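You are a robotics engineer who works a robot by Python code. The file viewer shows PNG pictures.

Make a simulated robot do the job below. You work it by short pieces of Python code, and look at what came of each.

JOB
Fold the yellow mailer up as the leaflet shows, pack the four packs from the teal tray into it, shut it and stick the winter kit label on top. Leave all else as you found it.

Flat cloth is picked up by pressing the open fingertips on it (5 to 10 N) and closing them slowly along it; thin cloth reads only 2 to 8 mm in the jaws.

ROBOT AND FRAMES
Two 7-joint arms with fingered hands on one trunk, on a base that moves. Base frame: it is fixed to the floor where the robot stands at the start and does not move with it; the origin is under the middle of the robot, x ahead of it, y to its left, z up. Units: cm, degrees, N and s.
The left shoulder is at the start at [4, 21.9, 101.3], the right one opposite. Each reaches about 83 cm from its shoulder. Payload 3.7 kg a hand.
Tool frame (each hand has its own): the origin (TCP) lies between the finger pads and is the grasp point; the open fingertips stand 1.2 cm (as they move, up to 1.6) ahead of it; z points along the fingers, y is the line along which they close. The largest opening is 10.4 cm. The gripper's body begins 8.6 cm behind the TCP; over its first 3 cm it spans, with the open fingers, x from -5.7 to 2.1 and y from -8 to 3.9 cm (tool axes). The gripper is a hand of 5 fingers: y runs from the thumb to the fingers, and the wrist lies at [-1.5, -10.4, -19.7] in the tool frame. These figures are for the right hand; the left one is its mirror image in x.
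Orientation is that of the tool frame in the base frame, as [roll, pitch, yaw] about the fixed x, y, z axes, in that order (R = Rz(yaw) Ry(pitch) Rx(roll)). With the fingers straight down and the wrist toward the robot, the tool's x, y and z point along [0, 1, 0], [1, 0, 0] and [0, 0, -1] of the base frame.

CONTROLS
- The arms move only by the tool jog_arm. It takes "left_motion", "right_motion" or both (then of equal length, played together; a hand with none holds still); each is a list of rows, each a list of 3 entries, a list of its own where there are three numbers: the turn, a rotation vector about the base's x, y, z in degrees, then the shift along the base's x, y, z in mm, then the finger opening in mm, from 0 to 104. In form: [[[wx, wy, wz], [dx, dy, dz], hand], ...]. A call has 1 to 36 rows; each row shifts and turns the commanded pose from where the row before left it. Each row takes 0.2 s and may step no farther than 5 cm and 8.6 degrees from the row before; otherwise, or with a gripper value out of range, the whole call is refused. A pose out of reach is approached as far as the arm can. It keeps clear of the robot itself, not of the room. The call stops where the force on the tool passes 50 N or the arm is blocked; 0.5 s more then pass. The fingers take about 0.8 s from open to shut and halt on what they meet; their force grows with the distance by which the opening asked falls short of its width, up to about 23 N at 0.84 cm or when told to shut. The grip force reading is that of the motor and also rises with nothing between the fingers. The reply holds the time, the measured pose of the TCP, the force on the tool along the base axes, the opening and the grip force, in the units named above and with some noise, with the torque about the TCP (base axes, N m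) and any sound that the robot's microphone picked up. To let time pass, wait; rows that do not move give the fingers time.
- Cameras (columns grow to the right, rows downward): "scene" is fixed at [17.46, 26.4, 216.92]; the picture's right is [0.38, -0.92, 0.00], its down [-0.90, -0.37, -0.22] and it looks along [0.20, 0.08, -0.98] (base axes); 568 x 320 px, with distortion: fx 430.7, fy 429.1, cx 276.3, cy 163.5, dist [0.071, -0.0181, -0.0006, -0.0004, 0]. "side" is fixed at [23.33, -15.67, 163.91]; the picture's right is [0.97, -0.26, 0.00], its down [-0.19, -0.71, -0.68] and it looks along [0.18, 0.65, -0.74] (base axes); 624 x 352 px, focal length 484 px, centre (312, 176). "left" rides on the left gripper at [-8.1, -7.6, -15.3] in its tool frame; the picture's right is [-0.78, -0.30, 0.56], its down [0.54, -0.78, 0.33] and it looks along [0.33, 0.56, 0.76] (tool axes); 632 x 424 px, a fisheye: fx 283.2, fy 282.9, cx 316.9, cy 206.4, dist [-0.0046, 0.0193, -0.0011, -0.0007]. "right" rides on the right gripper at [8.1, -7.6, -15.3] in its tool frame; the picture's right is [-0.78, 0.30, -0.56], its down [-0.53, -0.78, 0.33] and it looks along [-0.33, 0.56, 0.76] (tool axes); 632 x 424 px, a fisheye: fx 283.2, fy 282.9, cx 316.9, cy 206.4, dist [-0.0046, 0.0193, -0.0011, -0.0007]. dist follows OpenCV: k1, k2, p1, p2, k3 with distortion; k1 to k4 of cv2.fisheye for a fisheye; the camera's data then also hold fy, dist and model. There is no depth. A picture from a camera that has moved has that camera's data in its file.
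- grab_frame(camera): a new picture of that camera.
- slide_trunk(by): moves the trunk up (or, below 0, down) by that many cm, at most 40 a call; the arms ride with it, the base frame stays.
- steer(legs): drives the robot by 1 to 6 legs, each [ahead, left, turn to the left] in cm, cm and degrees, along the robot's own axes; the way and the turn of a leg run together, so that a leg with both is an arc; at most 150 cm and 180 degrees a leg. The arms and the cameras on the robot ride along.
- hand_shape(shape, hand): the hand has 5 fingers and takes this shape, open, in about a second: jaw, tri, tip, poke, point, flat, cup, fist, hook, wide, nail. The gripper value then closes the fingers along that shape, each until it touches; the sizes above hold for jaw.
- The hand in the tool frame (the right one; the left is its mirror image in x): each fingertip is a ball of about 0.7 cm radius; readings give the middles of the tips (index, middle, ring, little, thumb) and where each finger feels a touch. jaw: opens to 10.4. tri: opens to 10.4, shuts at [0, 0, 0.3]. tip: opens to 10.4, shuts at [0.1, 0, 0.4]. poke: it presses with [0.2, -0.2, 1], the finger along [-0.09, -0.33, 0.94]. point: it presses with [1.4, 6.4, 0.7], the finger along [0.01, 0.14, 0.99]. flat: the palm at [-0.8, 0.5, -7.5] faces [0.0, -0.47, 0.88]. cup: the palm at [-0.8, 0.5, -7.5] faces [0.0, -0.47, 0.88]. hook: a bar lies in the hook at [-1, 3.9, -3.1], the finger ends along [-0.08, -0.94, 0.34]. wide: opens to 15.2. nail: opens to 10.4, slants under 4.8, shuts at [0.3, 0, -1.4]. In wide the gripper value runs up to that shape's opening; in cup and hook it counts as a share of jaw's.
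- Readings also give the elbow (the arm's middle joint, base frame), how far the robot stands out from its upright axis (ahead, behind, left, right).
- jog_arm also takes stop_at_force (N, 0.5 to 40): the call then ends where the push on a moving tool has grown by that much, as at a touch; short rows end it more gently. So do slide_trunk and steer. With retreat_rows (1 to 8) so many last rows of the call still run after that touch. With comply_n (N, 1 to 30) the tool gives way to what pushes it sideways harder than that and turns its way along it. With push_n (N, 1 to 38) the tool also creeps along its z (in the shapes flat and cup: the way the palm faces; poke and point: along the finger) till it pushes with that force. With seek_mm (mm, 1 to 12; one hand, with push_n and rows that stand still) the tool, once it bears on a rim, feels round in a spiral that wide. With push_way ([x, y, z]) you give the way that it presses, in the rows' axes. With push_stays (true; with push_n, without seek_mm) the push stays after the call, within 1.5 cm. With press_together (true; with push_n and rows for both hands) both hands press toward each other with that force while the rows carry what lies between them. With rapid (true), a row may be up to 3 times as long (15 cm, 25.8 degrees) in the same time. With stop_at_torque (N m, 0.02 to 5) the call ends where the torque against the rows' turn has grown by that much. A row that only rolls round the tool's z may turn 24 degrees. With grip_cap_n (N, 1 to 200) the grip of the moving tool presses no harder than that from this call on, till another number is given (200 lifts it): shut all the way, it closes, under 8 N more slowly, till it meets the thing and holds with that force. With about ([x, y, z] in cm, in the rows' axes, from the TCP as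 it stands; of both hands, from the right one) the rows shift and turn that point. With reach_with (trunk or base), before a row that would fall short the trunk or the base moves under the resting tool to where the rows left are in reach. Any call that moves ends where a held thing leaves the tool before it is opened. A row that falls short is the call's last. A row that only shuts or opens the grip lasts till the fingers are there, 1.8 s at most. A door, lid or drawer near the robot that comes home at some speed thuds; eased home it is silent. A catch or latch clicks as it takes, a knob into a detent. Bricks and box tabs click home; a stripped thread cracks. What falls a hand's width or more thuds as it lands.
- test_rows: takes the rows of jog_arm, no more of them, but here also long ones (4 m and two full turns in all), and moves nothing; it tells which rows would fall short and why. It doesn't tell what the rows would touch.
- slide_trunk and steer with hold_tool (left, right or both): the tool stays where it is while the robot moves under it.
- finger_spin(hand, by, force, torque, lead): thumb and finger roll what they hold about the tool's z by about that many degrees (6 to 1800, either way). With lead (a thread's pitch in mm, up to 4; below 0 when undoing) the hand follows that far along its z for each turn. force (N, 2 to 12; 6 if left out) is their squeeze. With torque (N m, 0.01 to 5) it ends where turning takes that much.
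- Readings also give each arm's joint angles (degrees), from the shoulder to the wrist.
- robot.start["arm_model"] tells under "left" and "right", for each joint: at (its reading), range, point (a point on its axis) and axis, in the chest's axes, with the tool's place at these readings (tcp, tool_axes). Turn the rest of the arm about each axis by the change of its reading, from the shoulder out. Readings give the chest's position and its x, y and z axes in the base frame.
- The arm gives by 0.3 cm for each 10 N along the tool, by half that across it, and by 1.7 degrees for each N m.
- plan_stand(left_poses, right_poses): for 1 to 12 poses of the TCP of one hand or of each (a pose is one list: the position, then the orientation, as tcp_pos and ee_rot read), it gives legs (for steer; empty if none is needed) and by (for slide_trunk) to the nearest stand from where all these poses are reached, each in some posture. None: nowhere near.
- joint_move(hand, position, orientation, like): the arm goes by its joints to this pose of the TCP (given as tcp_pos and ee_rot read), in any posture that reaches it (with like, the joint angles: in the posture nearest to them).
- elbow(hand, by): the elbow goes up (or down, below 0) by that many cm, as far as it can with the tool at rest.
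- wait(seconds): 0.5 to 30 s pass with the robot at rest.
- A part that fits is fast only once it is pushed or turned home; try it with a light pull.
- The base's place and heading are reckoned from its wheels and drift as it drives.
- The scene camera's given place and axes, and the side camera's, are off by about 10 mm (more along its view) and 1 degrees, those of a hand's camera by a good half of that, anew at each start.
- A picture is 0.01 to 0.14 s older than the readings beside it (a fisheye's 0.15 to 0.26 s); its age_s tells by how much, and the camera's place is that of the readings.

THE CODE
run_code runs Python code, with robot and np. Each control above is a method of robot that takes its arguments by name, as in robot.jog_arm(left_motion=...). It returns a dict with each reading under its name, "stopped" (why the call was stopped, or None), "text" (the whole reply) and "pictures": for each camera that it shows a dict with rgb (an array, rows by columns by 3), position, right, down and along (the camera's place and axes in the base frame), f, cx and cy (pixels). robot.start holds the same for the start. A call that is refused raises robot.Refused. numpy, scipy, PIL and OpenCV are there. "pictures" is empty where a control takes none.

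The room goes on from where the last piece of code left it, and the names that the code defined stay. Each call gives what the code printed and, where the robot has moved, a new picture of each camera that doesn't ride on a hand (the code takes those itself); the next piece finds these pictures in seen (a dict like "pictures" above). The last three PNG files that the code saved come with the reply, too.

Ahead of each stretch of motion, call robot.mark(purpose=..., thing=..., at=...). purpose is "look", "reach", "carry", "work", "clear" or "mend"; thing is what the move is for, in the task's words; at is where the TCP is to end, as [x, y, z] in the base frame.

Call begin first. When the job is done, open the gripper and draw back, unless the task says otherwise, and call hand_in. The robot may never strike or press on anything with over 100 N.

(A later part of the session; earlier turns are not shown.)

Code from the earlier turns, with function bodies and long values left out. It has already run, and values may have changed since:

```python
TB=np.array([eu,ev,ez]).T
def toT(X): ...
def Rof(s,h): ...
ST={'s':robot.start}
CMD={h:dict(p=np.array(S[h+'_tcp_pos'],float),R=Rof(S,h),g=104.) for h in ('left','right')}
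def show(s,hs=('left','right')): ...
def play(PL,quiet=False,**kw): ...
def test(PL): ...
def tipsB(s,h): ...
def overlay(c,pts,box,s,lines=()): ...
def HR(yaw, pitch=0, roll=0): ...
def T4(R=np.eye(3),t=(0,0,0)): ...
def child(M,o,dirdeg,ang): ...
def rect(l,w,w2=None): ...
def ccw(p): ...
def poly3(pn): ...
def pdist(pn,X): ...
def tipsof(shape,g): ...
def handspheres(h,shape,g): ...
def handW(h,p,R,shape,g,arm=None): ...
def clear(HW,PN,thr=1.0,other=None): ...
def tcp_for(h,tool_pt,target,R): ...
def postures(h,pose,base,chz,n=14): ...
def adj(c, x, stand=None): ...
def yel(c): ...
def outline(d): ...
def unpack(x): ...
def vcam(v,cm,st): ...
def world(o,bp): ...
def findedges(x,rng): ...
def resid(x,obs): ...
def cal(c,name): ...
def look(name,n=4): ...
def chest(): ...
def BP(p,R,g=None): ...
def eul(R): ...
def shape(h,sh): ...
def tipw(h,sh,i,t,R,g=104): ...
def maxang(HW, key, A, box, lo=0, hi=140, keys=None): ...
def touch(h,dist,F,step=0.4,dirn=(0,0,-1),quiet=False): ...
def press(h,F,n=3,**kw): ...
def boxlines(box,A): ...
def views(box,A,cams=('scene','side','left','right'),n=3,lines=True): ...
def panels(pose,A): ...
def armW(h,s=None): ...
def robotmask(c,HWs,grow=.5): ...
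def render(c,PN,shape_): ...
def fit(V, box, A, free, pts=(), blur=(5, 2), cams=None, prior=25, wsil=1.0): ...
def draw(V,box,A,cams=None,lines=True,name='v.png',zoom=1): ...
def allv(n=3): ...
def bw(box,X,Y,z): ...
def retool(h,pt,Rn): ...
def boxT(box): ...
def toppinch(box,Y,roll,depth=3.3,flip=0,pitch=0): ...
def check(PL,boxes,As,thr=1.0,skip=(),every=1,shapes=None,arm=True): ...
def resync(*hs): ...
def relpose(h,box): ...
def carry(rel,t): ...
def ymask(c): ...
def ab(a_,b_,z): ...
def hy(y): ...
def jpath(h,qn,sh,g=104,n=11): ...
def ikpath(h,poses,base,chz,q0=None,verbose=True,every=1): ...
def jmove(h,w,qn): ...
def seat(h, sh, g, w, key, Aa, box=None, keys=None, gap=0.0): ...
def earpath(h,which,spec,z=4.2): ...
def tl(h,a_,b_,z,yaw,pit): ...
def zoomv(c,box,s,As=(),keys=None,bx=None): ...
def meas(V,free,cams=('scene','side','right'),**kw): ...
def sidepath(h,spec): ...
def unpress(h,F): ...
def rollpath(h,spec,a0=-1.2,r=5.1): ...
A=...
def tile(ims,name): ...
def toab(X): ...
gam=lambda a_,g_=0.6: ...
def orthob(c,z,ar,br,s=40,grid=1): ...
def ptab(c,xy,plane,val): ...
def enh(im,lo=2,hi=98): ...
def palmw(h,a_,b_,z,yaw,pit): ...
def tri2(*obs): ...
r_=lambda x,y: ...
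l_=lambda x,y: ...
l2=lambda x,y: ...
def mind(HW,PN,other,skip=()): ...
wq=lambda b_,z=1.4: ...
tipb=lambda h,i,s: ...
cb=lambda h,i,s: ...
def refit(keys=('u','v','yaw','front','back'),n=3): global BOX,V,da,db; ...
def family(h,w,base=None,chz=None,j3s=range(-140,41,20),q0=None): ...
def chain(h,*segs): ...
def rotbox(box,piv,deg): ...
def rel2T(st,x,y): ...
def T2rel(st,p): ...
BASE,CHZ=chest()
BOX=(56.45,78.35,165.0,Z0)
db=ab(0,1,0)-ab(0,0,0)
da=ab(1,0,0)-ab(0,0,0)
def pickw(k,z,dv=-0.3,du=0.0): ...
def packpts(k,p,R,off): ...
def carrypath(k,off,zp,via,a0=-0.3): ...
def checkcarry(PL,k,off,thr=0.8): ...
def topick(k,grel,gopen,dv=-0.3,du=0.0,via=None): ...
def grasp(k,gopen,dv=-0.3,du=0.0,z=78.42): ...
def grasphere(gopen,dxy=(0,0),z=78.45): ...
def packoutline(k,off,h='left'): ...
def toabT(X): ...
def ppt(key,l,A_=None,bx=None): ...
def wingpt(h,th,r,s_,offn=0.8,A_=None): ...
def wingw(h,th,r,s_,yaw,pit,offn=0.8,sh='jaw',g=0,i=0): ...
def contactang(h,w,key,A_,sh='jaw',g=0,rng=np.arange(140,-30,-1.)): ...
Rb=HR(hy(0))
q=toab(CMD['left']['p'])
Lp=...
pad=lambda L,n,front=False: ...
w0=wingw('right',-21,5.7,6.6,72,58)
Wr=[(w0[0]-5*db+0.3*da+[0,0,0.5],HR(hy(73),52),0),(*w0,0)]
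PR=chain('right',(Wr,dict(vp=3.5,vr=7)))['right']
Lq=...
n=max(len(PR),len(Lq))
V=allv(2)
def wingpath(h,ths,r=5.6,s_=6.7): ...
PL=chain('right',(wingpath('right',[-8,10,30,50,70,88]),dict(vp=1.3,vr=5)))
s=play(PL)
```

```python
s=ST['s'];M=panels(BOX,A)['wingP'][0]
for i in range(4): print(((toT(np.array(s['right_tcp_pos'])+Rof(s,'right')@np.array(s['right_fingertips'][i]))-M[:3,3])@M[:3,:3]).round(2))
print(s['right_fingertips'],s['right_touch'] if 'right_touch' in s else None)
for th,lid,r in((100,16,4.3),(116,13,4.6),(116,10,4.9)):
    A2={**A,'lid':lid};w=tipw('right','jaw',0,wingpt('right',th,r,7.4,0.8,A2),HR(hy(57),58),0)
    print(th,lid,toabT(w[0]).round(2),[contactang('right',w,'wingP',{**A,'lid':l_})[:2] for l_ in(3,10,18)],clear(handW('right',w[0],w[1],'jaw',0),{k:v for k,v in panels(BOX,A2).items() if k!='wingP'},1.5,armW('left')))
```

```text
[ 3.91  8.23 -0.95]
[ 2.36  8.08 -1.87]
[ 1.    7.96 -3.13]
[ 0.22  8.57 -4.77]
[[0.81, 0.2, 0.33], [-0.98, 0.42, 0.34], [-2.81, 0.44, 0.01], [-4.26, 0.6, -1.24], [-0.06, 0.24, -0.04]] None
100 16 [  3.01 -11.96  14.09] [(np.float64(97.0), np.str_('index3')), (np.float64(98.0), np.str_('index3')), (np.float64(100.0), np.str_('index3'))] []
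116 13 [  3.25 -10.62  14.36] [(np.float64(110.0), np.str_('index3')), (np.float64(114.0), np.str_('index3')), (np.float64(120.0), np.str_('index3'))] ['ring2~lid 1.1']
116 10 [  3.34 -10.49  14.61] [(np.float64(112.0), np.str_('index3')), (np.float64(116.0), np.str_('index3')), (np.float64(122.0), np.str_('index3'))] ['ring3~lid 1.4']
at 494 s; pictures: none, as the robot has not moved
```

```python
W_=[(*tipw('right','jaw',0,wingpt('right',th,r,7.8,0.8,{**A,'lid':lid}),HR(hy(y),58),0),0) for th,lid,r,y in((100,16,4.1,60),(117,13,4.4,58))]
PL=chain('right',(W_,dict(vp=1.0,vr=4)))
s=play(PL);V=allv(2);A2={**A,'wingP':112,'lid':13};_,A2=fit(V,BOX,A2,['lid','wingP']);draw(V,BOX,A2,name='a.png')
print(s['right_fingertips'])
```

```text
t 495.0 stopped None
right T [56.8  66.97 91.72] err [-0.18 -0.11  0.04] rot err [ 0.2  0.1 -0.2] F [-1.44 -2.68  0.9 ] w 0.01 ff 23.1 q [ 15.  35. -26.  94. 133. -34. -93.]
  | left_still pressing with: 14
  | left_touch: [[-1.04, 2.23, 1.3], [0.91, 1.69, 1.28], -, -, [-0.41, -2.45, 1.2]]
  | right_touch: [-, [-0.95, 2.33, 0.1], -, -, -]
  | right joints allow a turn about the tool's z of: [70.0, -150.0]
lid=11.8(0.2) wingP=112.0(41.7) cost 2324
[[0.81, 0.2, 0.33], [-0.98, 0.42, 0.34], [-2.81, 0.44, 0.01], [-4.26, 0.6, -1.24], [-0.06, 0.24, -0.04]]
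at 495 s; pictures: scene, side, a.png
```

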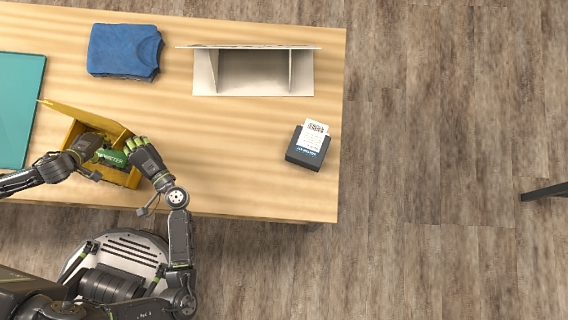

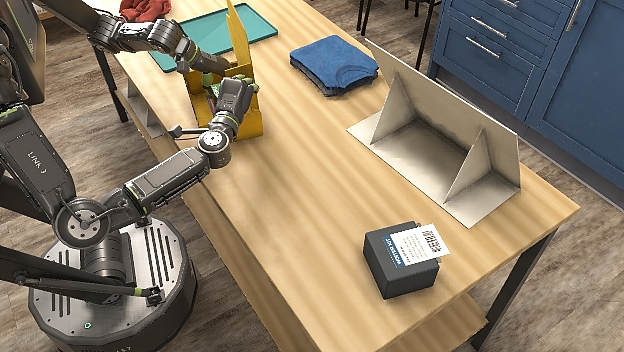

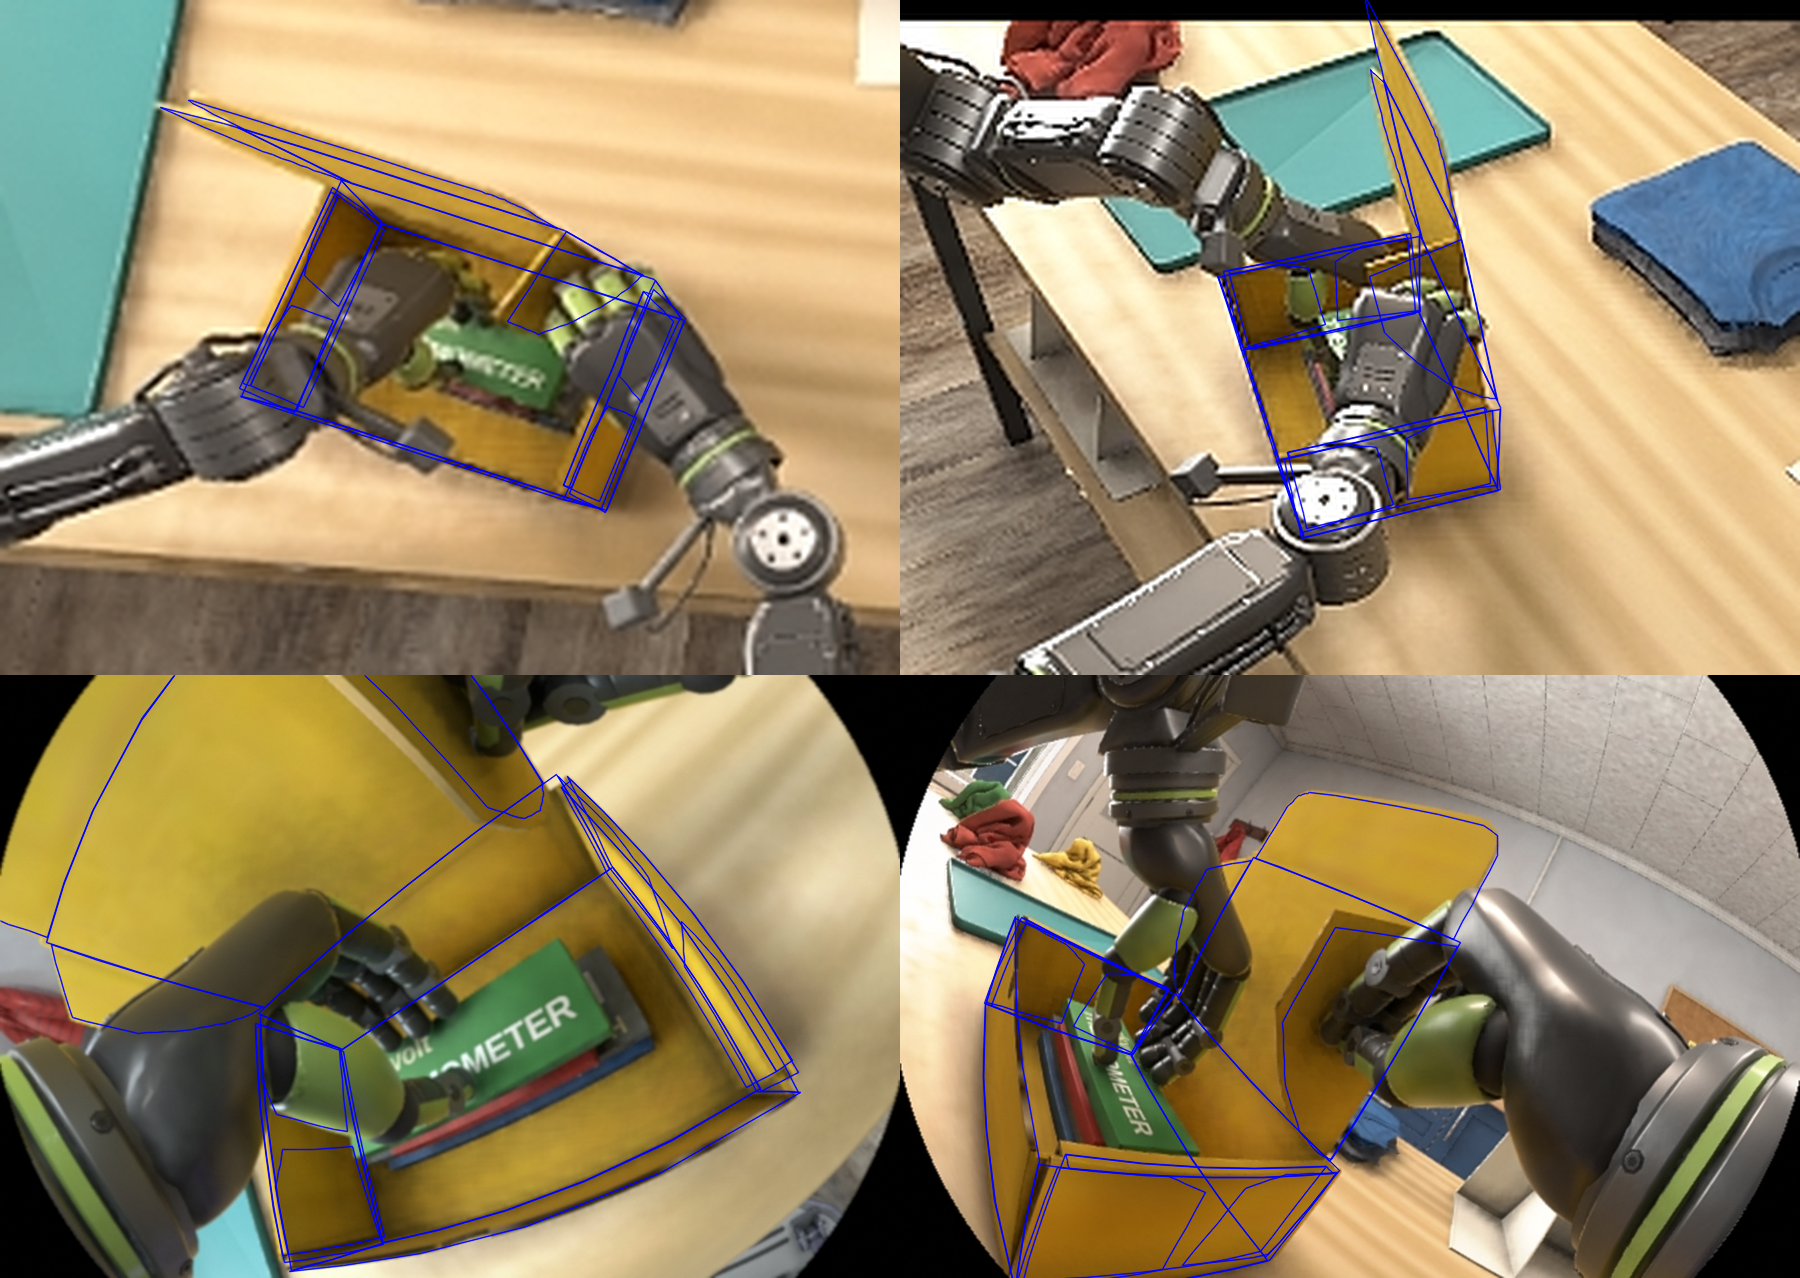

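```python
W_=[(*tipw('right','jaw',0,ab(a_,b_,z),HR(hy(y),p_),0),0) for a_,b_,z,y,p_ in((3.3,-11.8,15.4,57,57),(2.0,-14.5,15.6,52,52),(0.5,-15.8,15.6,48,48))]
PL=chain('right',(W_,dict(vp=1.8,vr=5)));robot.mark(purpose='clear',thing="mailer lid's right wing",at=list(PL['right'][-1][0]))
s=play(PL);V=allv(2);A.update(wingP=84,lid=4);_,A2=fit(V,BOX,A,['lid','wingP']);A.update(lid=A2['lid'],wingP=A2['wingP']);draw(V,BOX,A,name='a.png')
```

```text
t 497.3 stopped None
right T [52.74 61.96 92.09] err [ 0.18  0.08 -0.16] rot err [ 0.2 -0.2  0. ] F [-0.35 -0.09  0.4 ] w 0.01 ff 22.8 q [  9.  53. -30. 110. 129. -16. -79.]
  | left_still pressing with: 14
  | left_touch: [-, -, -, -, [-0.31, -2.25, 1.2]]
  | right joints allow a turn about the tool's z of: [60.0, -270.0]
lid=9.6(0.2) wingP=73.7(0.9) cost 2047
at 497 s; pictures: scene, side, a.png
```

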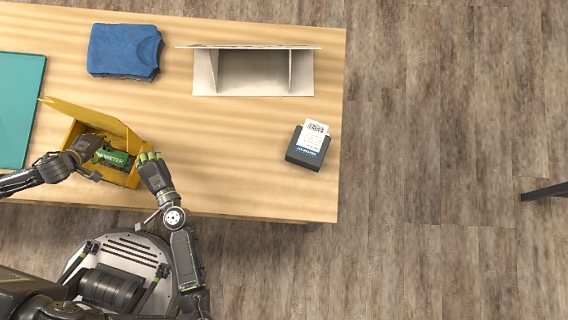

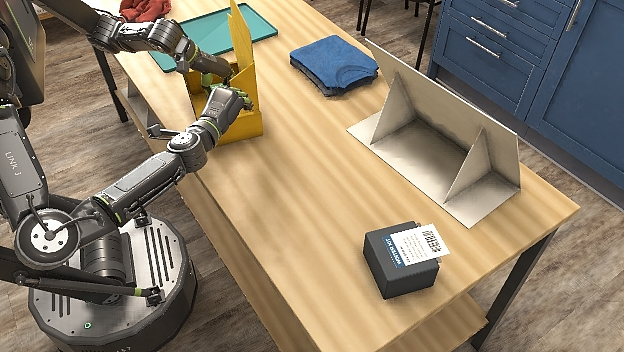

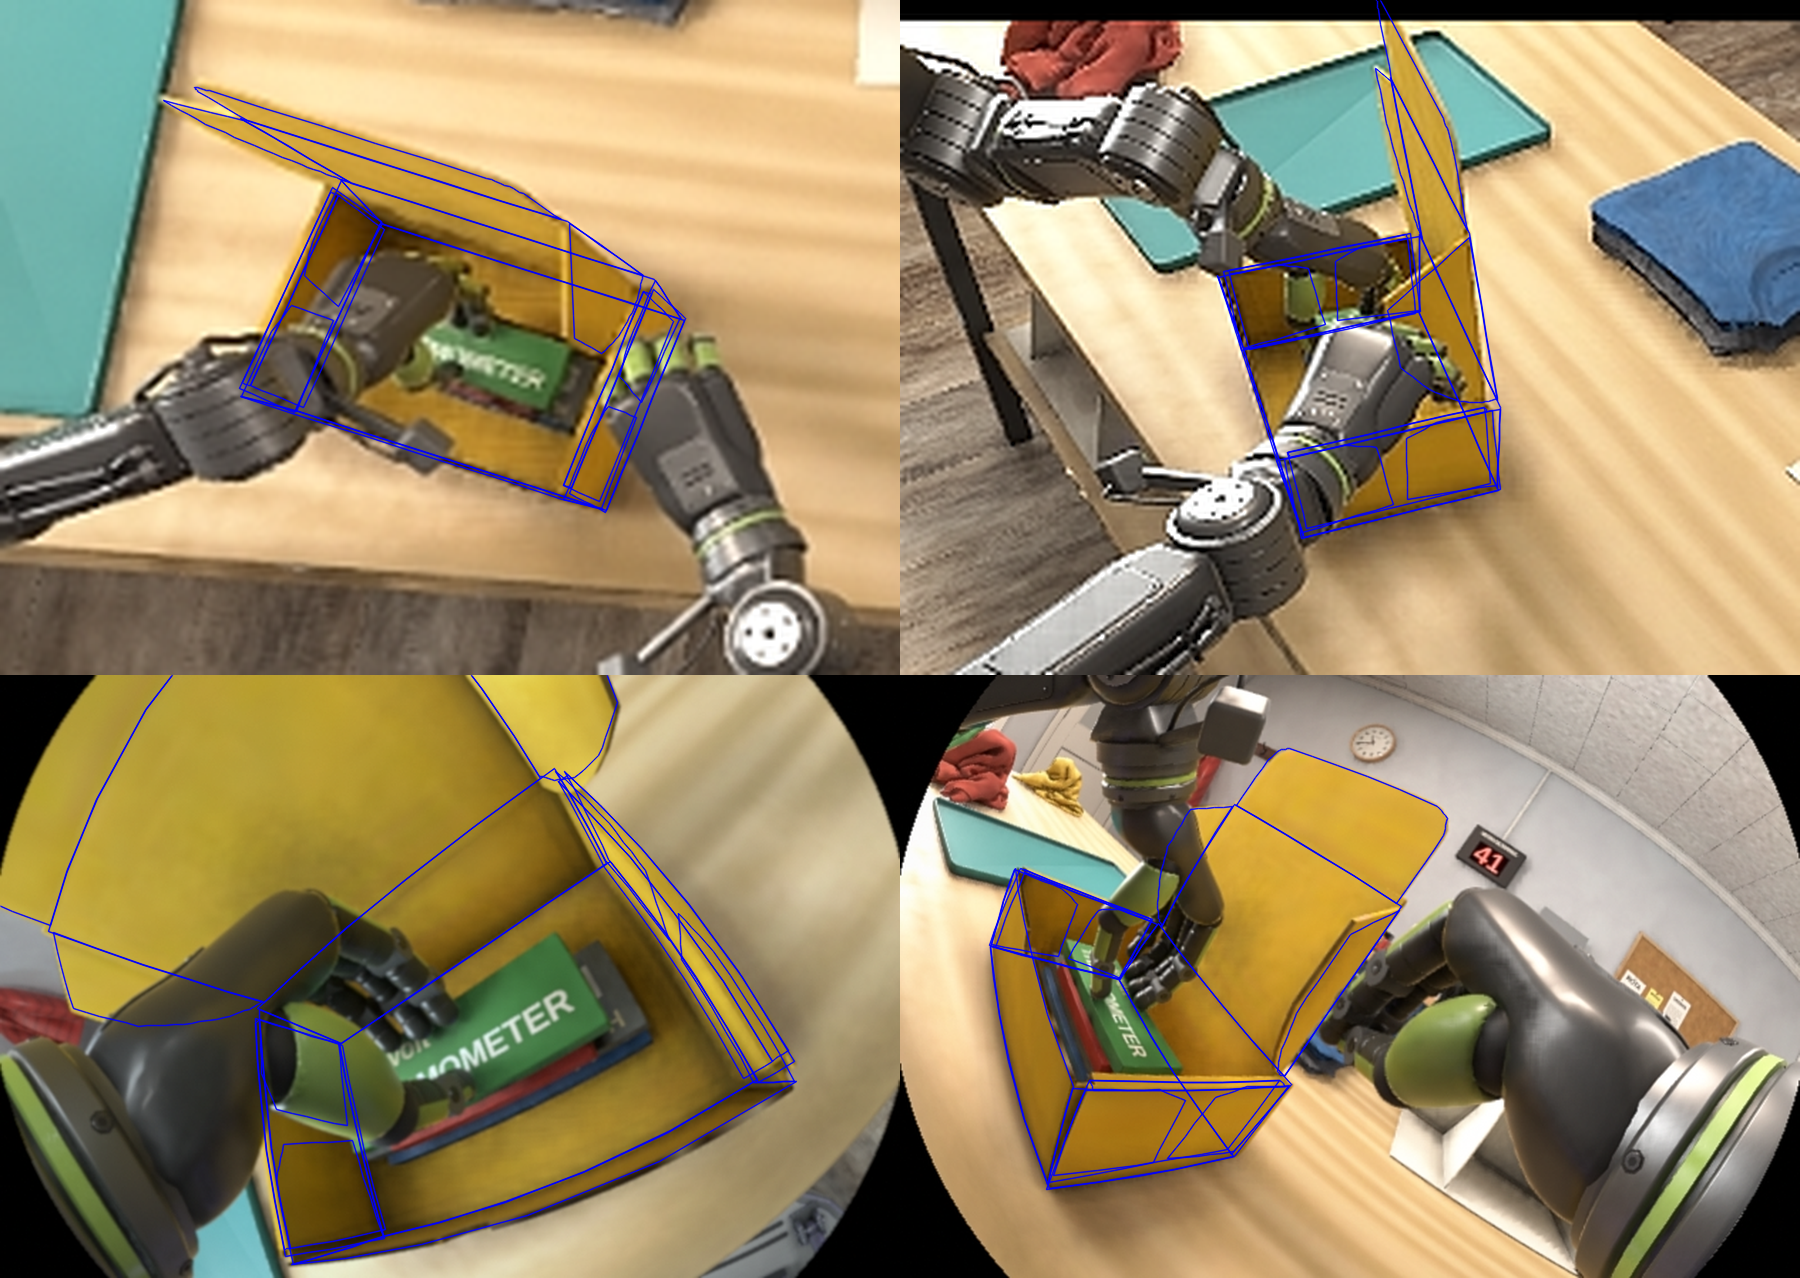

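```python
V=allv(4)
As=[{**A,'wingP':t} for t in(70,80,90)]
ims=[zoomv(V['right'],(250,140,380,300),5,As,['wingP']),zoomv(V['left'],(360,0,480,110),6,As,['wingP']),zoomv(V['scene'],(110,110,160,165),14,As,['wingP'])]
tile(ims,'a.png')
ims=[zoomv(V['right'],(250,140,380,300),5),zoomv(V['left'],(360,0,480,110),6),zoomv(V['scene'],(110,110,160,165),14)]
tile(ims,'b.png')
```

```text
at 497 s; pictures: none, as the robot has not moved
```

View /workdir/runs/start0/a.png

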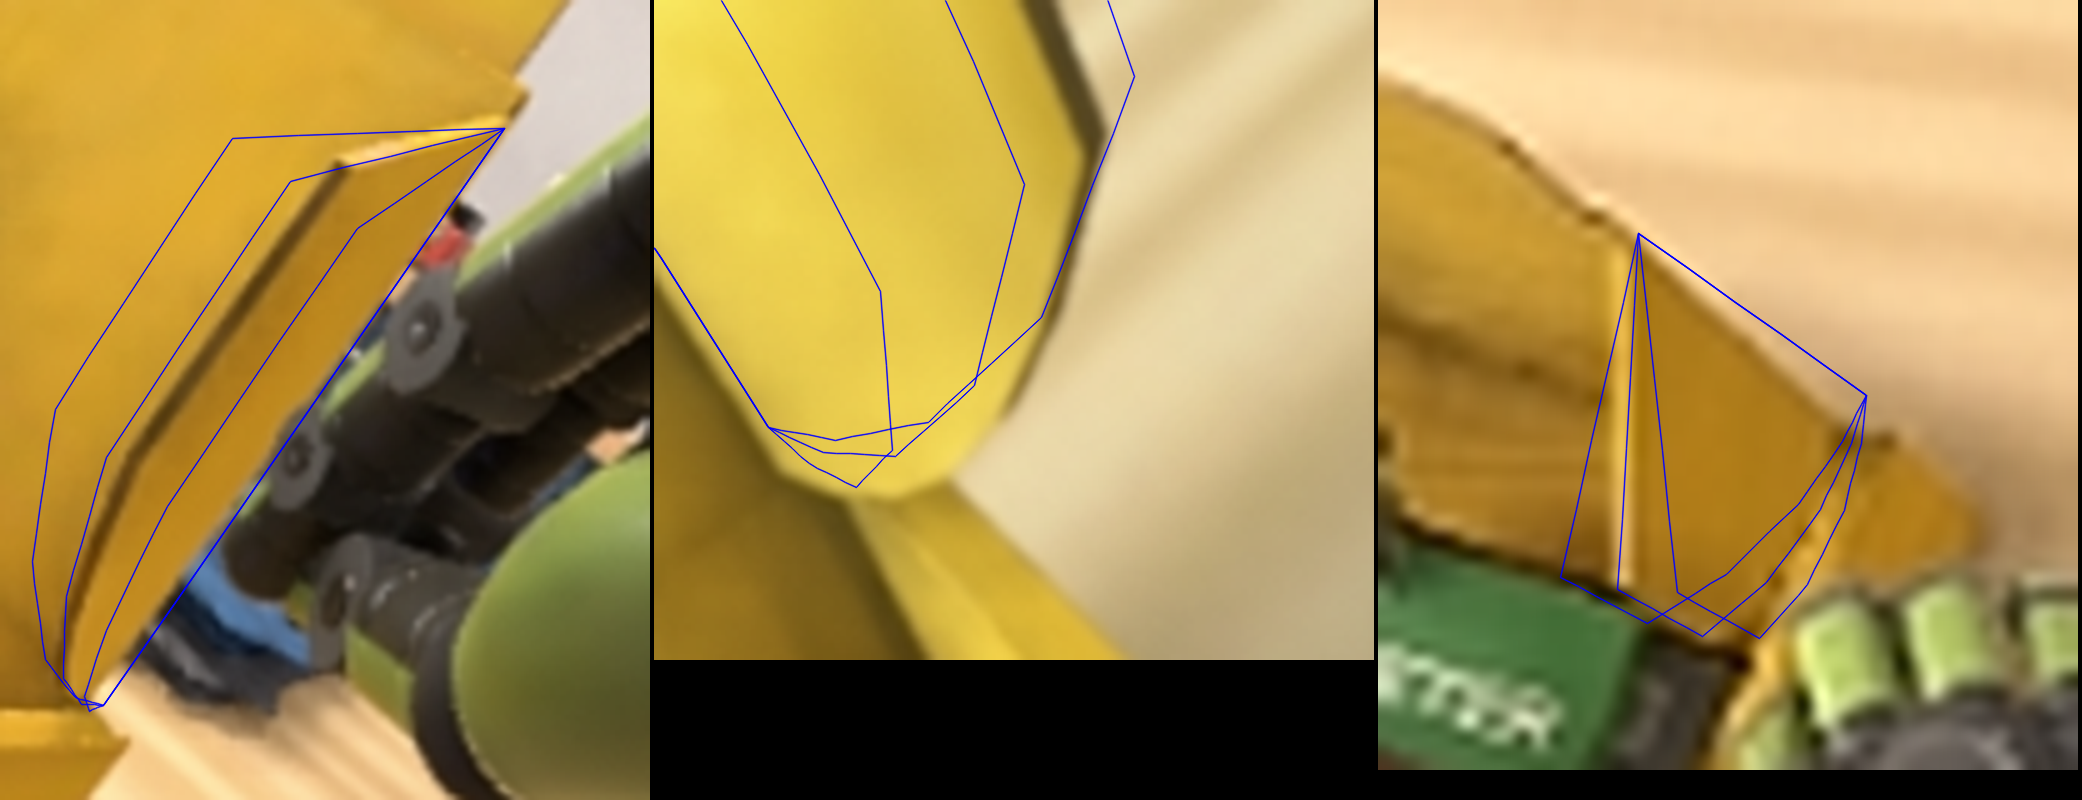

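View /workdir/runs/start0/b.png

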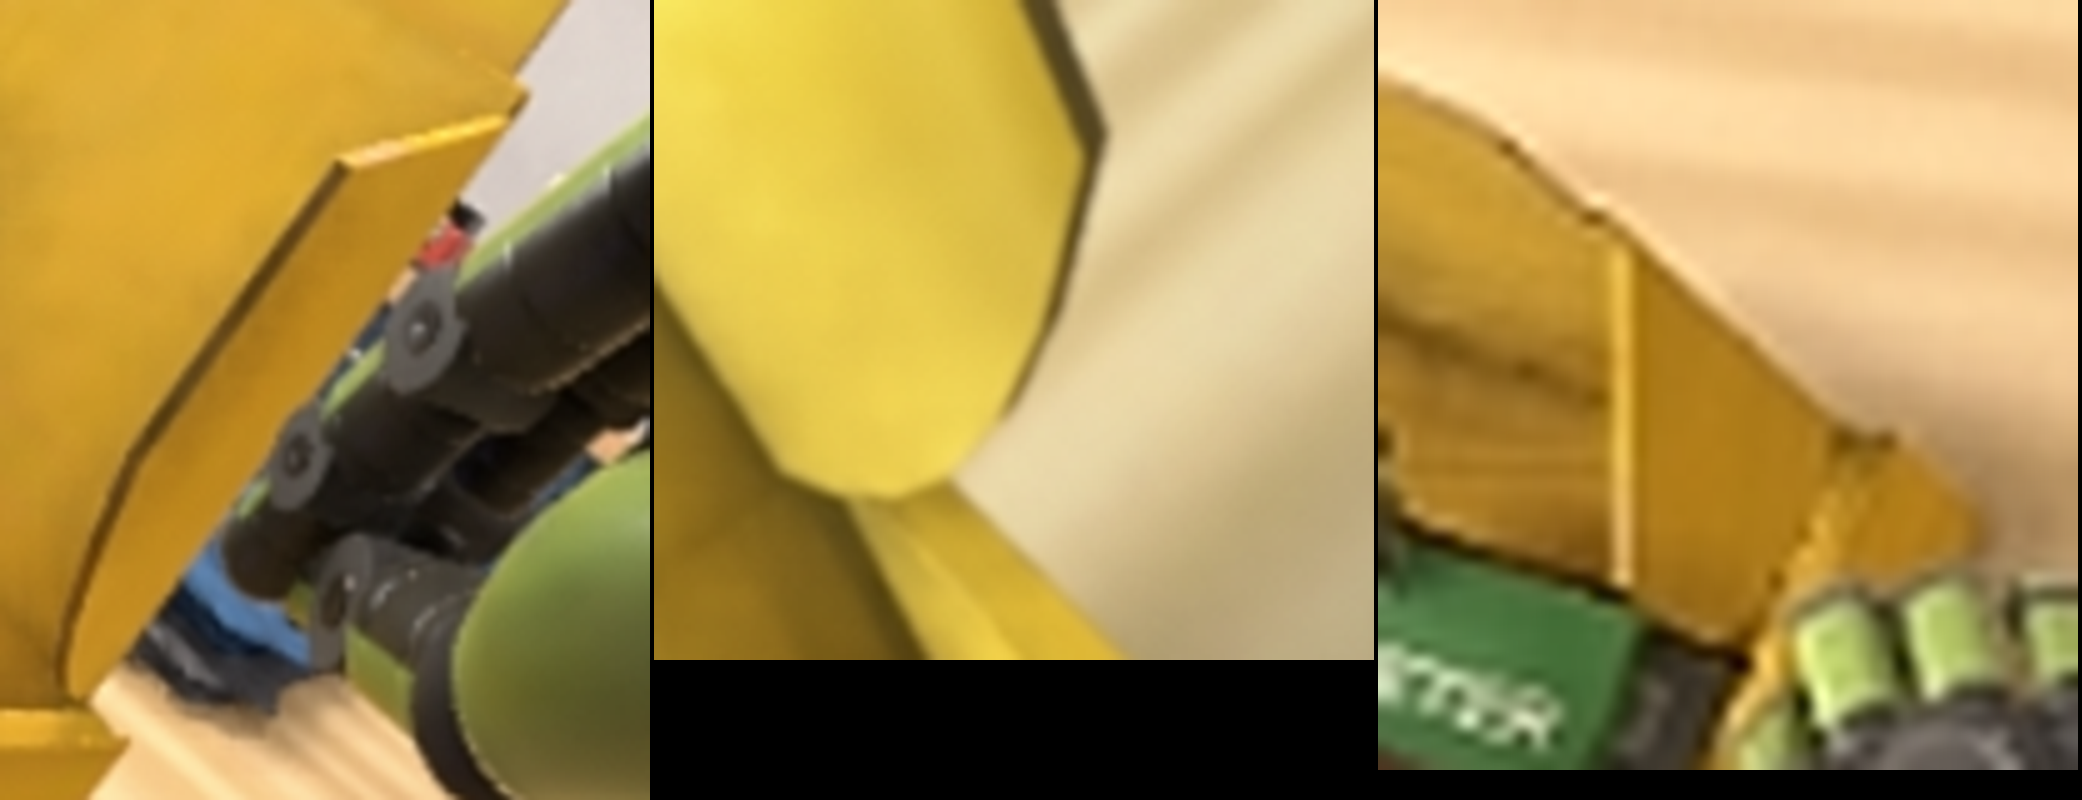

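```python
A['wingP']=76
W_=[]
for th,lid,r,y in((82,9.6,5.2,52),(100,9.6,5.0,52),(116,9,5.0,50),(129,8,5.0,48)):
    A2={**A,'lid':lid,'wingP':th};w=tipw('right','jaw',0,wingpt('right',th,r,7.7,0.85,A2),HR(hy(y),58),0);W_.append((*w,0))
    HW=handW('right',w[0],w[1],'jaw',0)
    print(th,toabT(w[0]).round(2),[contactang('right',w,'wingP',{**A,'lid':l_},rng=np.arange(145,0,-1.))[:2] for l_ in(0,5,10)],mind(HW,panels(BOX,A2),armW('left'),('wingP',)),mind(armW('left'),{'w':panels(BOX,A2)['wingP']},None))
PL=chain('right',(W_,dict(vp=1.3,vr=5)));print(len(PL['right']));print(toab(CMD['right']['p']))
```

```text
82 [  3.02 -13.49  14.93] [(np.float64(83.0), np.str_('index3')), (np.float64(82.0), np.str_('index3')), (np.float64(81.0), np.str_('index3'))] [(3.7, 'lid~middle3'), (5.5, 'topP~thumb3'), (5.5, 'sideP~thumb3')] [(7.7, 'w~cam')]
100 [  2.98 -11.9   14.93] [(np.float64(97.0), np.str_('index3')), (np.float64(98.0), np.str_('index3')), (np.float64(99.0), np.str_('index3'))] [(2.6, 'lid~ring3'), (4.8, 'tuck~ring1'), (5.2, 'topP~thumb3')] [(6.7, 'w~palm')]
116 [  3.23 -10.5   15.  ] [(np.float64(110.0), np.str_('index3')), (np.float64(113.0), np.str_('index3')), (np.float64(116.0), np.str_('index3'))] [(1.9, 'lid~ring3'), (4.0, 'tuck~ring1'), (5.1, 'topP~thumb2')] [(4.9, 'w~palm')]
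129 [ 3.77 -9.44 15.1 ] [(np.float64(122.0), np.str_('index3')), (np.float64(125.0), np.str_('index3')), (np.float64(130.0), np.str_('index3'))] [(1.4, 'lid~ring3'), (3.3, 'tuck~ring1'), (5.1, 'palm~O.cam')] [(3.7, 'w~palm')]
8
[  0.43 -16.77  15.35]
at 497 s; pictures: none, as the robot has not moved
```

```python
robot.mark(purpose='work',thing="mailer lid's right wing",at=list(PL['right'][-1][0]))
s=play(PL);V1=allv(2);A2={**A,'wingP':128,'lid':8};_,A2=fit(V1,BOX,A2,['lid'])
im1=zoomv(V1['scene'],(95,100,165,170),10,[{**A2,'wingP':t} for t in(120,130)],['wingP'])
W_=[(*tipw('right','jaw',0,ab(a_,b_,z),HR(hy(y),p_),0),0) for a_,b_,z,y,p_ in((3.2,-11.0,15.5,48,57),(1.6,-13.2,15.6,45,52),(-1.5,-14.5,15.3,40,45))]
PL=chain('right',(W_,dict(vp=1.9,vr=5)));robot.mark(purpose='clear',thing="mailer lid's right wing",at=list(PL['right'][-1][0]))
s=play(PL);V=allv(3);A.update(wingP=86);_,A2=fit(V,BOX,A,['lid']);A.update(lid=A2['lid'])
As=[{**A,'wingP':t} for t in(80,90,100)]
tile([im1,zoomv(V['right'],(230,110,380,300),4,As,['wingP']),zoomv(V['scene'],(110,110,160,165),13,As,['wingP'])],'a.png')
```

```text
t 499.4 stopped None
right T [57.48 68.1  92.  ] err [-0.13 -0.05 -0.  ] rot err [ 0.1 -0.1 -0.3] F [-1.35 -3.02 -0.5 ] w 0.01 ff 23.0 q [ 11.  33. -28. 101. 127. -19. -91.]
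  | left_still pressing with: 14
  | left_touch: [-, -, -, -, [-0.28, -2.08, 1.13]]
  | right_touch: [-, [-0.96, 2.3, 0.12], -, -, -]
  | right joints allow a turn about the tool's z of: [80.0, -290.0]
lid=6.8(0.2) cost 2768
t 501.1 stopped None
right T [50.76 63.6  91.96] err [-0.05 -0.08 -0.03] rot err [ 0.2 -0.2 -0.2] F [ 0.85 -0.61 -0.4 ] w 0.01 ff 22.8 q [ 20.  63. -52. 120. 132.  10. -78.]
  | left_still pressing with: 14
  | left_touch: [-, -, -, -, [-0.33, -2.11, 1.21]]
  | right joints allow a turn about the tool's z of: [60.0, -280.0]
lid=8.9(0.2) cost 2234
at 501 s; pictures: scene, side, a.png
```

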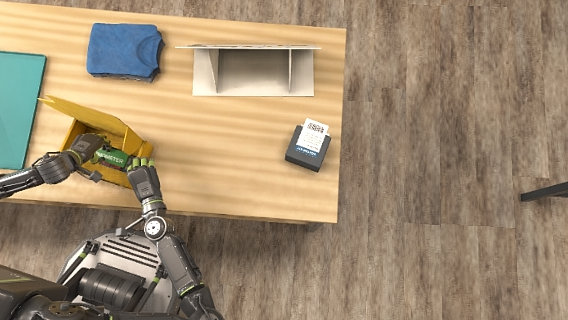

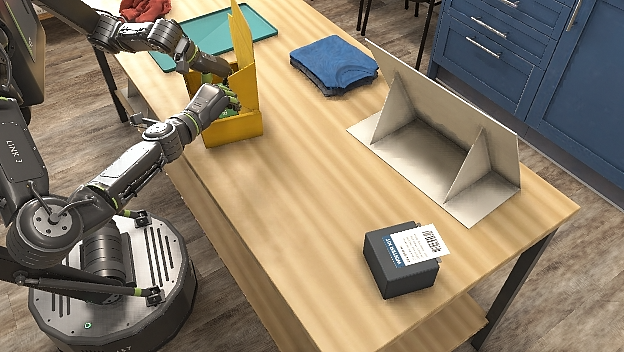

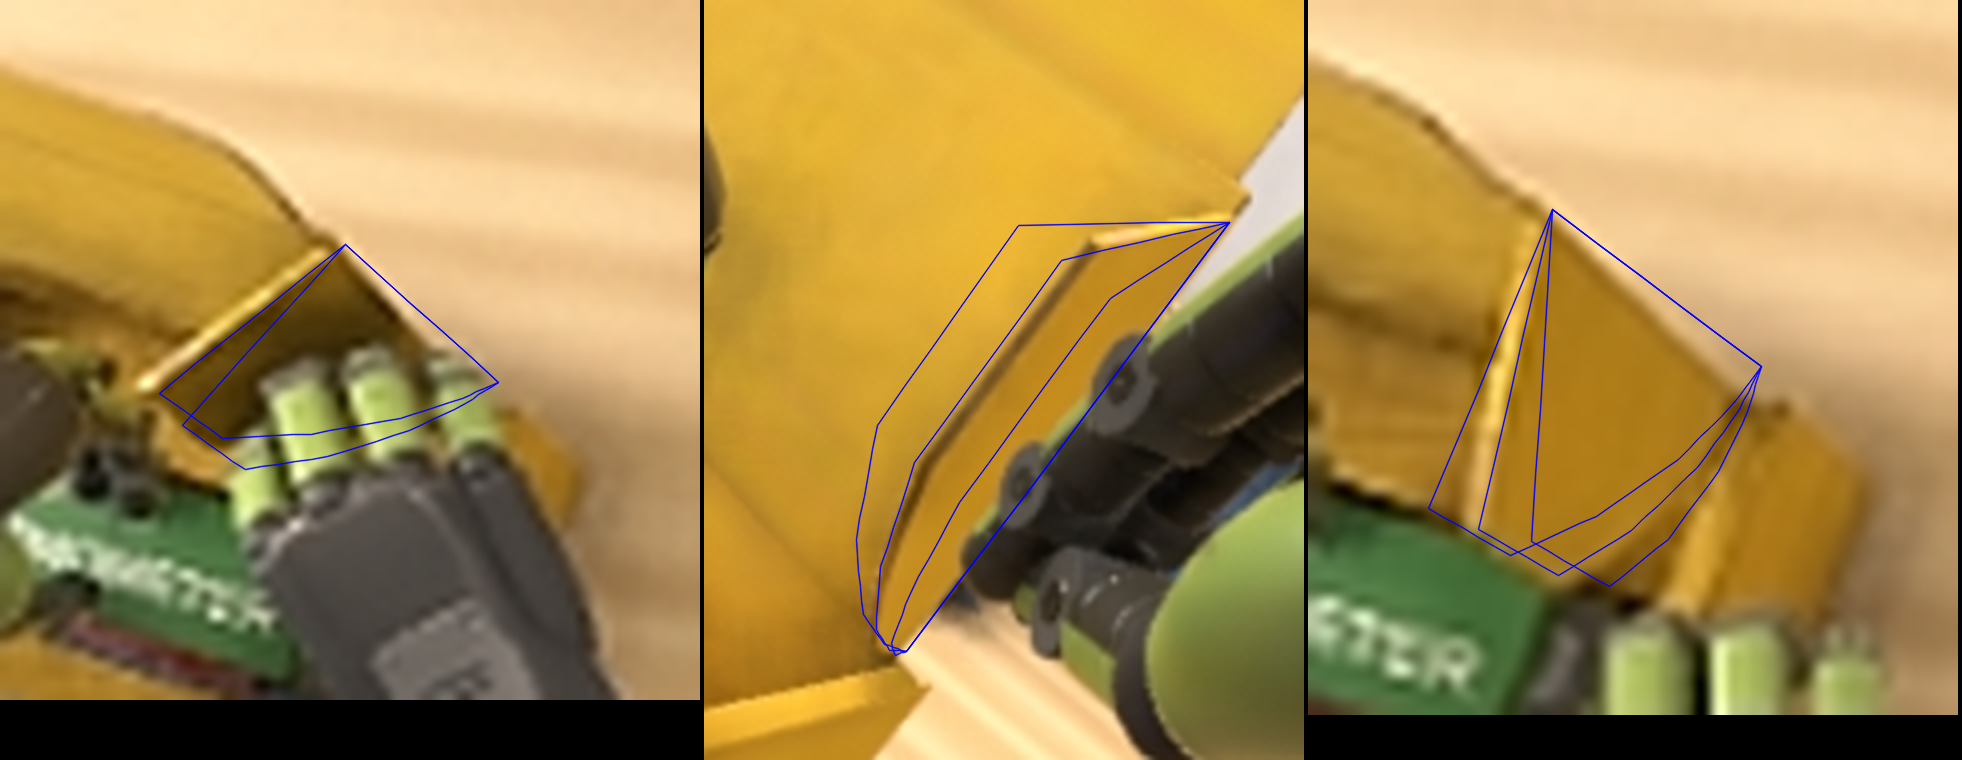

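```python
A['wingP']=88
_c=dict(CMD['left']);unpress('left',14);print(toab(CMD['left']['p']),toab(ST['s']['left_tcp_pos']))
w0=wingw('left',-21,5.6,6.7,72,58)
Lw=[(ab(-0.5,-0.4,8.2),HR(hy(0)),20),(ab(-1.2,5,11.0),HR(hy(-8),3),10),(ab(-1.0,15,12.5),HR(hy(-28),18),0),(ab(3.5,22.5,13.8),HR(hy(-55),38),0),(w0[0]+5*db+0.2*da+[0,0,0.3],HR(hy(-71),54),0),(*w0,0)]
PLl=chain('left',(Lw,dict(vp=3.6,vr=7.5)))['left']
Rw=[(ab(-4.5,-13,14.5),HR(hy(33),34),10),(ab(-4.5,-6,12.5),HR(hy(22),16),20),(ab(-1.6,-0.3,9.2),HR(hy(12),3),20),(ab(-0.2,0.8,6.8),HR(hy(10)),20)]
PLr=chain('right',(Rw,dict(vp=2.4,vr=5.5)))['right'];print(len(PLl),len(PLr))
d=len(PLl)-len(PLr);c=CMD['right'];PL={'left':PLl,'right':[(c['p'],c['R'],c['g'])]*d+PLr}
print(test(PL));arms=check(PL,BOX,A,1.2)
print([arms[h][-1][0].round() for h in arms]);CMD['left'].update(_c)
```

```text
[-0.25 -0.65  5.63] [-0.25 -0.65  6.4 ]
16 12
right hand would fall short: row 9, 10, 11, 12, 13, 14, 15, 16 (row 9: joint 3, 5 at its end (1 is at the shoulder); short by 0.4 cm and 1.0 degrees; the last pose is in reach with the trunk moved by -10.0 cm; with reach_with the robot looks for a place from which the rows are in reach)
left fingertips at the last pose, as now bent (base frame): [[37.7, 108.6, 92.3], [39.3, 109.2, 92.4], [40.7, 110.1, 92.7], [41.8, 111.6, 93.5], [37.5, 110.6, 89.5]]
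right fingertips at the last pose, as now bent (base frame): [[27.7, 93.8, 83.4], [28.4, 92.1, 83.4], [28.8, 90.5, 83.7], [29.4, 89.0, 84.9], [27.9, 92.9, 83.7]]
9 right ['little1~wingP 1.2', 'IK [ 102.   31. -146.  131.  163.   62.  -50.]']
10 right ['IK [ 101.   28. -146.  129.  163.   61.  -46.]']
11 right ['IK [ 100.   25. -146.  124.  163.   57.  -41.]']
12 right ['IK [ 100.   22. -146.  118.  163.   51.  -34.]']
13 right ['IK [ 100.   18. -146.  111.  163.   42.  -27.]']
14 right ['IK [  99.   16. -146.  105.  163.   35.  -22.]']
15 left ['index1~wingM 0.9']
15 right ['IK [  98.   14. -146.  102.  163.   31.  -20.]']
[array([ 40.,  26., -17.,  44., 128., -80., -99.]), array([  98.,   14., -146.,  102.,  163.,   31.,  -20.])]
at 501 s; pictures: scene, side
```

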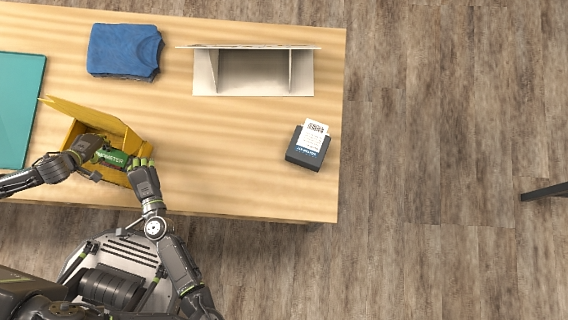

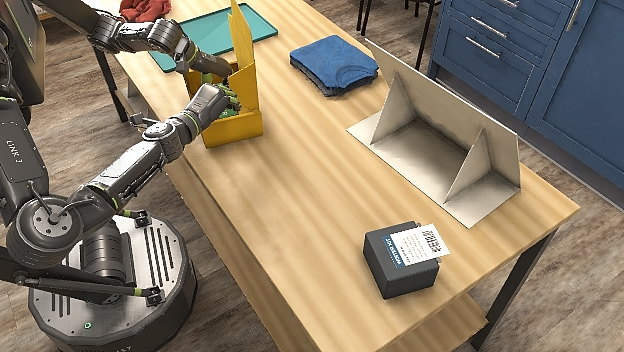

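```python
def tryR(Rw,vp=2.4,vr=5.5,h='right'):
    P=chain(h,(Rw,dict(vp=vp,vr=vr)));print(len(P[h]),test(P).split('\n')[0]);ik=ikpath(h,[(toT(p),TB.T@R) for p,R,g in P[h]],BASE,CHZ,ST['s'][h+'_joint angles'],False)
    for k in ik[::2]+ik[-1:]: print('  ',k[0].round(),np.round(k[1],1))
    return P[h]
_=tryR([(ab(-3,-15,14.5),HR(hy(55),35),10),(ab(-4.5,-12,13.5),HR(hy(56),16),20),(ab(-4.5,-6,12.),HR(hy(45),3),20),(ab(-1.6,-0.3,9.2),HR(hy(30),0),20),(ab(-0.2,0.8,6.8),HR(hy(25)),20)])
_=tryR([(ab(-3,-15,14.5),HR(hy(62),40),10),(ab(-4.5,-12,13.5),HR(hy(60),16),20),(ab(-4.5,-6,12.),HR(hy(45),3),20),(ab(-1.6,-0.3,9.2),HR(hy(30),0),20),(ab(-0.2,0.8,6.8),HR(hy(25)),20)])
_=family('right',(ab(-0.2,0.8,6.8),HR(hy(25))),q0=[32,13,-54,104,3,-90,55])
```

```text
15 right hand would fall short: row 9, 10, 11, 12, 13 (row 9: joint 3, 5 at its end (1 is at the shoulder); short by 2.0 cm and 6.0 degrees; the last pose is in reach with the trunk moved by -10.0 cm; with reach_with the robot looks for a place from which the rows are in reach)
   [ 24.  65. -56. 120. 135.   8. -79.] [0. 0.]
   [ 43.  68. -73. 118. 140.  -0. -78.] [0. 0.]
   [ 46.  65. -71. 119.  78. -15. -14.] [0.  0.2]
   [ 49.  59. -68. 121.  63. -34.   3.] [0. 0.]
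   [ 51.  47. -68. 121.  49. -53.  22.] [0. 0.]
   [ 53.  35. -70. 117.  40. -67.  35.] [0. 0.]
   [ 53.  23. -72. 108.  32. -74.  46.] [0. 0.]
   [ 51.  19. -73. 101.  27. -74.  50.] [0. 0.]
   [ 51.  19. -73. 101.  27. -74.  50.] [0. 0.]
18 right hand would fall short: row 16, 17, 18 (row 16: the arm would meet the other arm; short by 0.8 cm and 2.0 degrees; the last pose is in reach with the trunk moved by -10.0 cm; with reach_with the robot looks for a place from which the rows are in reach)
   [ 21.  64. -52. 120. 133.   7. -78.] [0. 0.]
   [ 22.  63. -48. 115. 134.  -8. -78.] [0. 0.]
   [ 27.  62. -50. 110. 134. -22. -78.] [0. 0.]
   [ 47.  64. -69. 115. 100. -19. -38.] [0.  0.1]
   [ 51.  59. -70. 119.  73. -32.  -8.] [0. 0.]
   [ 52.  50. -68. 121.  55. -48.  15.] [0. 0.]
   [ 54.  39. -70. 119.  45. -64.  30.] [0. 0.]
   [ 53.  28. -71. 112.  35. -71.  41.] [0. 0.]
   [ 52.  21. -73. 104.  28. -74.  49.] [0. 0.]
   [ 51.  19. -73. 101.  27. -74.  50.] [0. 0.]
[ 105.    2. -140.  101.   39.  -37.  111.] elbow [ 39.  58. 126.] wrist [ 46.  76. 103.]
[  90.   15. -120.  101.   40.  -51.   88.] elbow [ 37.  52. 118.] wrist [ 46.  76. 103.]
[  74.   21. -100.  101.   36.  -62.   71.] elbow [ 34.  50. 110.] wrist [ 46.  76. 103.]
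[ 57.  21. -80. 101.  29. -71.  56.] elbow [ 31.  50. 103.] wrist [ 46.  76. 103.]
[ 41.  15. -60. 101.  20. -79.  39.] elbow [27. 54. 96.] wrist [ 46.  76. 103.]
[ 26.   2. -40. 101.   8. -84.  19.] elbow [23. 62. 91.] wrist [ 46.  76. 103.]
[ 14. -18. -20. 101.  -9. -84.  -7.] elbow [20. 74. 90.] wrist [ 46.  76. 103.]
[ 13. -22. -16. 101. -10. -83. -12.] elbow [20. 76. 91.] wrist [ 46.  75. 103.]
at 501 s; pictures: scene, side
```

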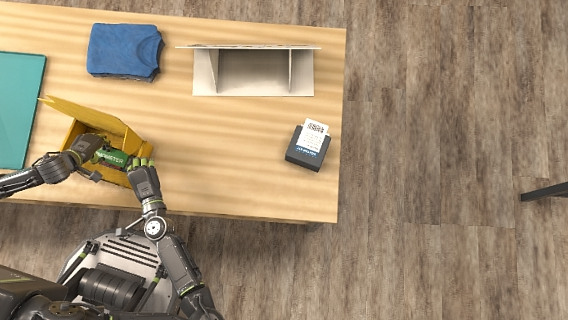

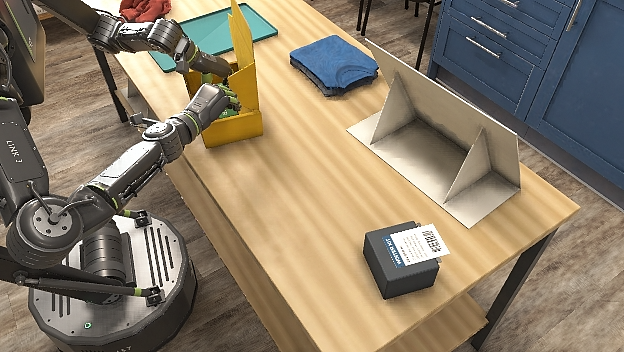

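```python
_c=dict(CMD['left']);unpress('left',14)
PLl=chain('left',(Lw,dict(vp=3.4,vr=7.)))['left']
Rw=[(ab(-3.8,-15,14.5),HR(hy(62),40),10),(ab(-5.8,-12,13.5),HR(hy(60),16),20),(ab(-5.0,-6,12.),HR(hy(45),3),20),(ab(-1.8,-0.3,9.2),HR(hy(28),0),20),(ab(-0.2,0.8,6.8),HR(hy(20)),20)]
PLr=chain('right',(Rw,dict(vp=2.6,vr=6)))['right'];print(len(PLl),len(PLr))
n=max(len(PLl),len(PLr));PL={'left':pad(PLl,n),'right':pad(PLr,n)}
print(test(PL));arms=check(PL,BOX,A,1.2)
print([arms[h][-1][0].round() for h in arms]);CMD['left'].update(_c)
```

```text
17 17
every row is in reach
left fingertips at the last pose, as now bent (base frame): [[37.6, 108.6, 92.3], [39.2, 109.2, 92.4], [40.7, 110.1, 92.7], [41.7, 111.5, 93.5], [37.5, 110.6, 89.5]]
right fingertips at the last pose, as now bent (base frame): [[27.5, 93.8, 83.4], [28.5, 92.2, 83.4], [29.2, 90.7, 83.7], [30.0, 89.4, 84.9], [27.9, 92.9, 83.7]]
8 right ['little1~wingP 0.8']
9 right ['little1~wingP 0.7']
10 right ['little1~wingP 1.2']
16 left ['index1~wingM 0.9']
[array([ 40.,  27., -18.,  44., 129., -80., -99.]), array([ 49.,  17., -71., 101.,  23., -78.,  53.])]
at 501 s; pictures: scene, side
```

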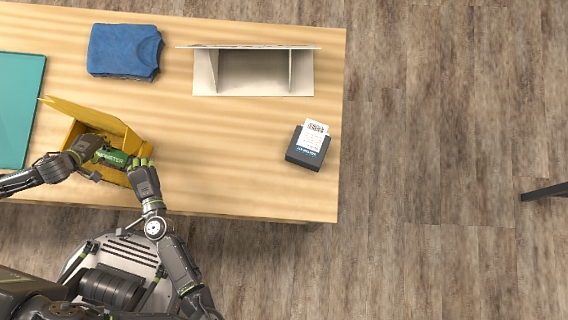

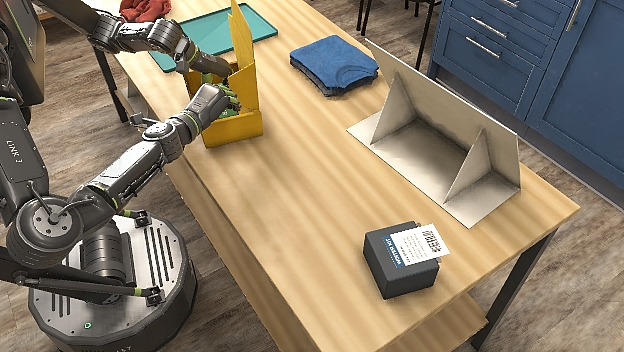

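```python
unpress('left',14)
PLl=chain('left',(Lw,dict(vp=3.4,vr=7.)))['left']
Rw=[(ab(-4.2,-15,14.5),HR(hy(62),40),10),(ab(-6.7,-12,13.5),HR(hy(60),16),10),(ab(-5.8,-6,12.),HR(hy(45),3),10),(ab(-1.8,-0.3,9.4),HR(hy(28),0),10),(ab(-0.2,0.6,6.9),HR(hy(20)),10)]
PLr=chain('right',(Rw,dict(vp=2.6,vr=6)))['right']
n=max(len(PLl),len(PLr));PL={'left':pad(PLl,n),'right':pad(PLr,n)}
t_=test(PL);print(t_.split('\n')[0]);arms=check(PL,BOX,A,1.0)
if t_.startswith('every'):
    robot.mark(purpose='reach',thing="mailer lid's left wing",at=list(PLl[-1][0]))
    s=play(PL)
    if not s['stopped']:
        resync('left');s=press('right',14,n=5);print(toab(s['right_tcp_pos']),toab(s['left_tcp_pos']))
    refit(('u','v','yaw','lid','wingM'),2);draw(V,BOX,A)
```

```text
every row is in reach
16 left ['index1~wingM 0.9']
t 505.7 stopped None
left T [71.27 91.83 91.17] err [-0.09  0.1  -0.09] rot err [-0.1  0.2  0.1] F [-0.64 -0.31 -0.2 ] w 0.0 ff 11.9 q [  42.   31.  -30.   46.  141.  -75. -102.]
right T [56.23 78.68 83.83] err [-0.03 -0.19  0.03] rot err [ 0.3 -0.2  0.3] F [-0.56  0.83  0.3 ] w 0.87 ff 0.1 q [ 54.  20. -77. 103.  26. -76.  59.]
  | left joints allow a turn about the tool's z of: [20.0, -110.0]
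  | right joints allow a turn about the tool's z of: [140.0, -160.0]
t 506.9 stopped None
right T [56.27 78.87 83.28] err [ 0.02  0.01 -0.52] rot err [ 0.4 -0.1  0.3] F [-2.66 -0.99 15.4 ] w 0.95 ff 0.1 q [ 54.  20. -77. 102.  25. -74.  59.]
  | left_mean force: [-0.2, 0.08, -0.05]
  | right_mean force: [-1.15, -0.88, 10.18]
  | right_still pressing with: 14
  | right_touch: [-, [-0.71, 1.0, 1.14], -, -, [0.3, -1.63, 1.22]]
  | right joints allow a turn about the tool's z of: [140.0, -160.0]
[-0.18  0.61  6.38] [11.14 16.84 14.3 ]
u=56.4(0.0) v=78.3(0.0) yaw=164.8(0.2) lid=8.3(0.2) wingM=6.8(0.6) cost 1879
at 507 s; pictures: scene, side, v.png
```

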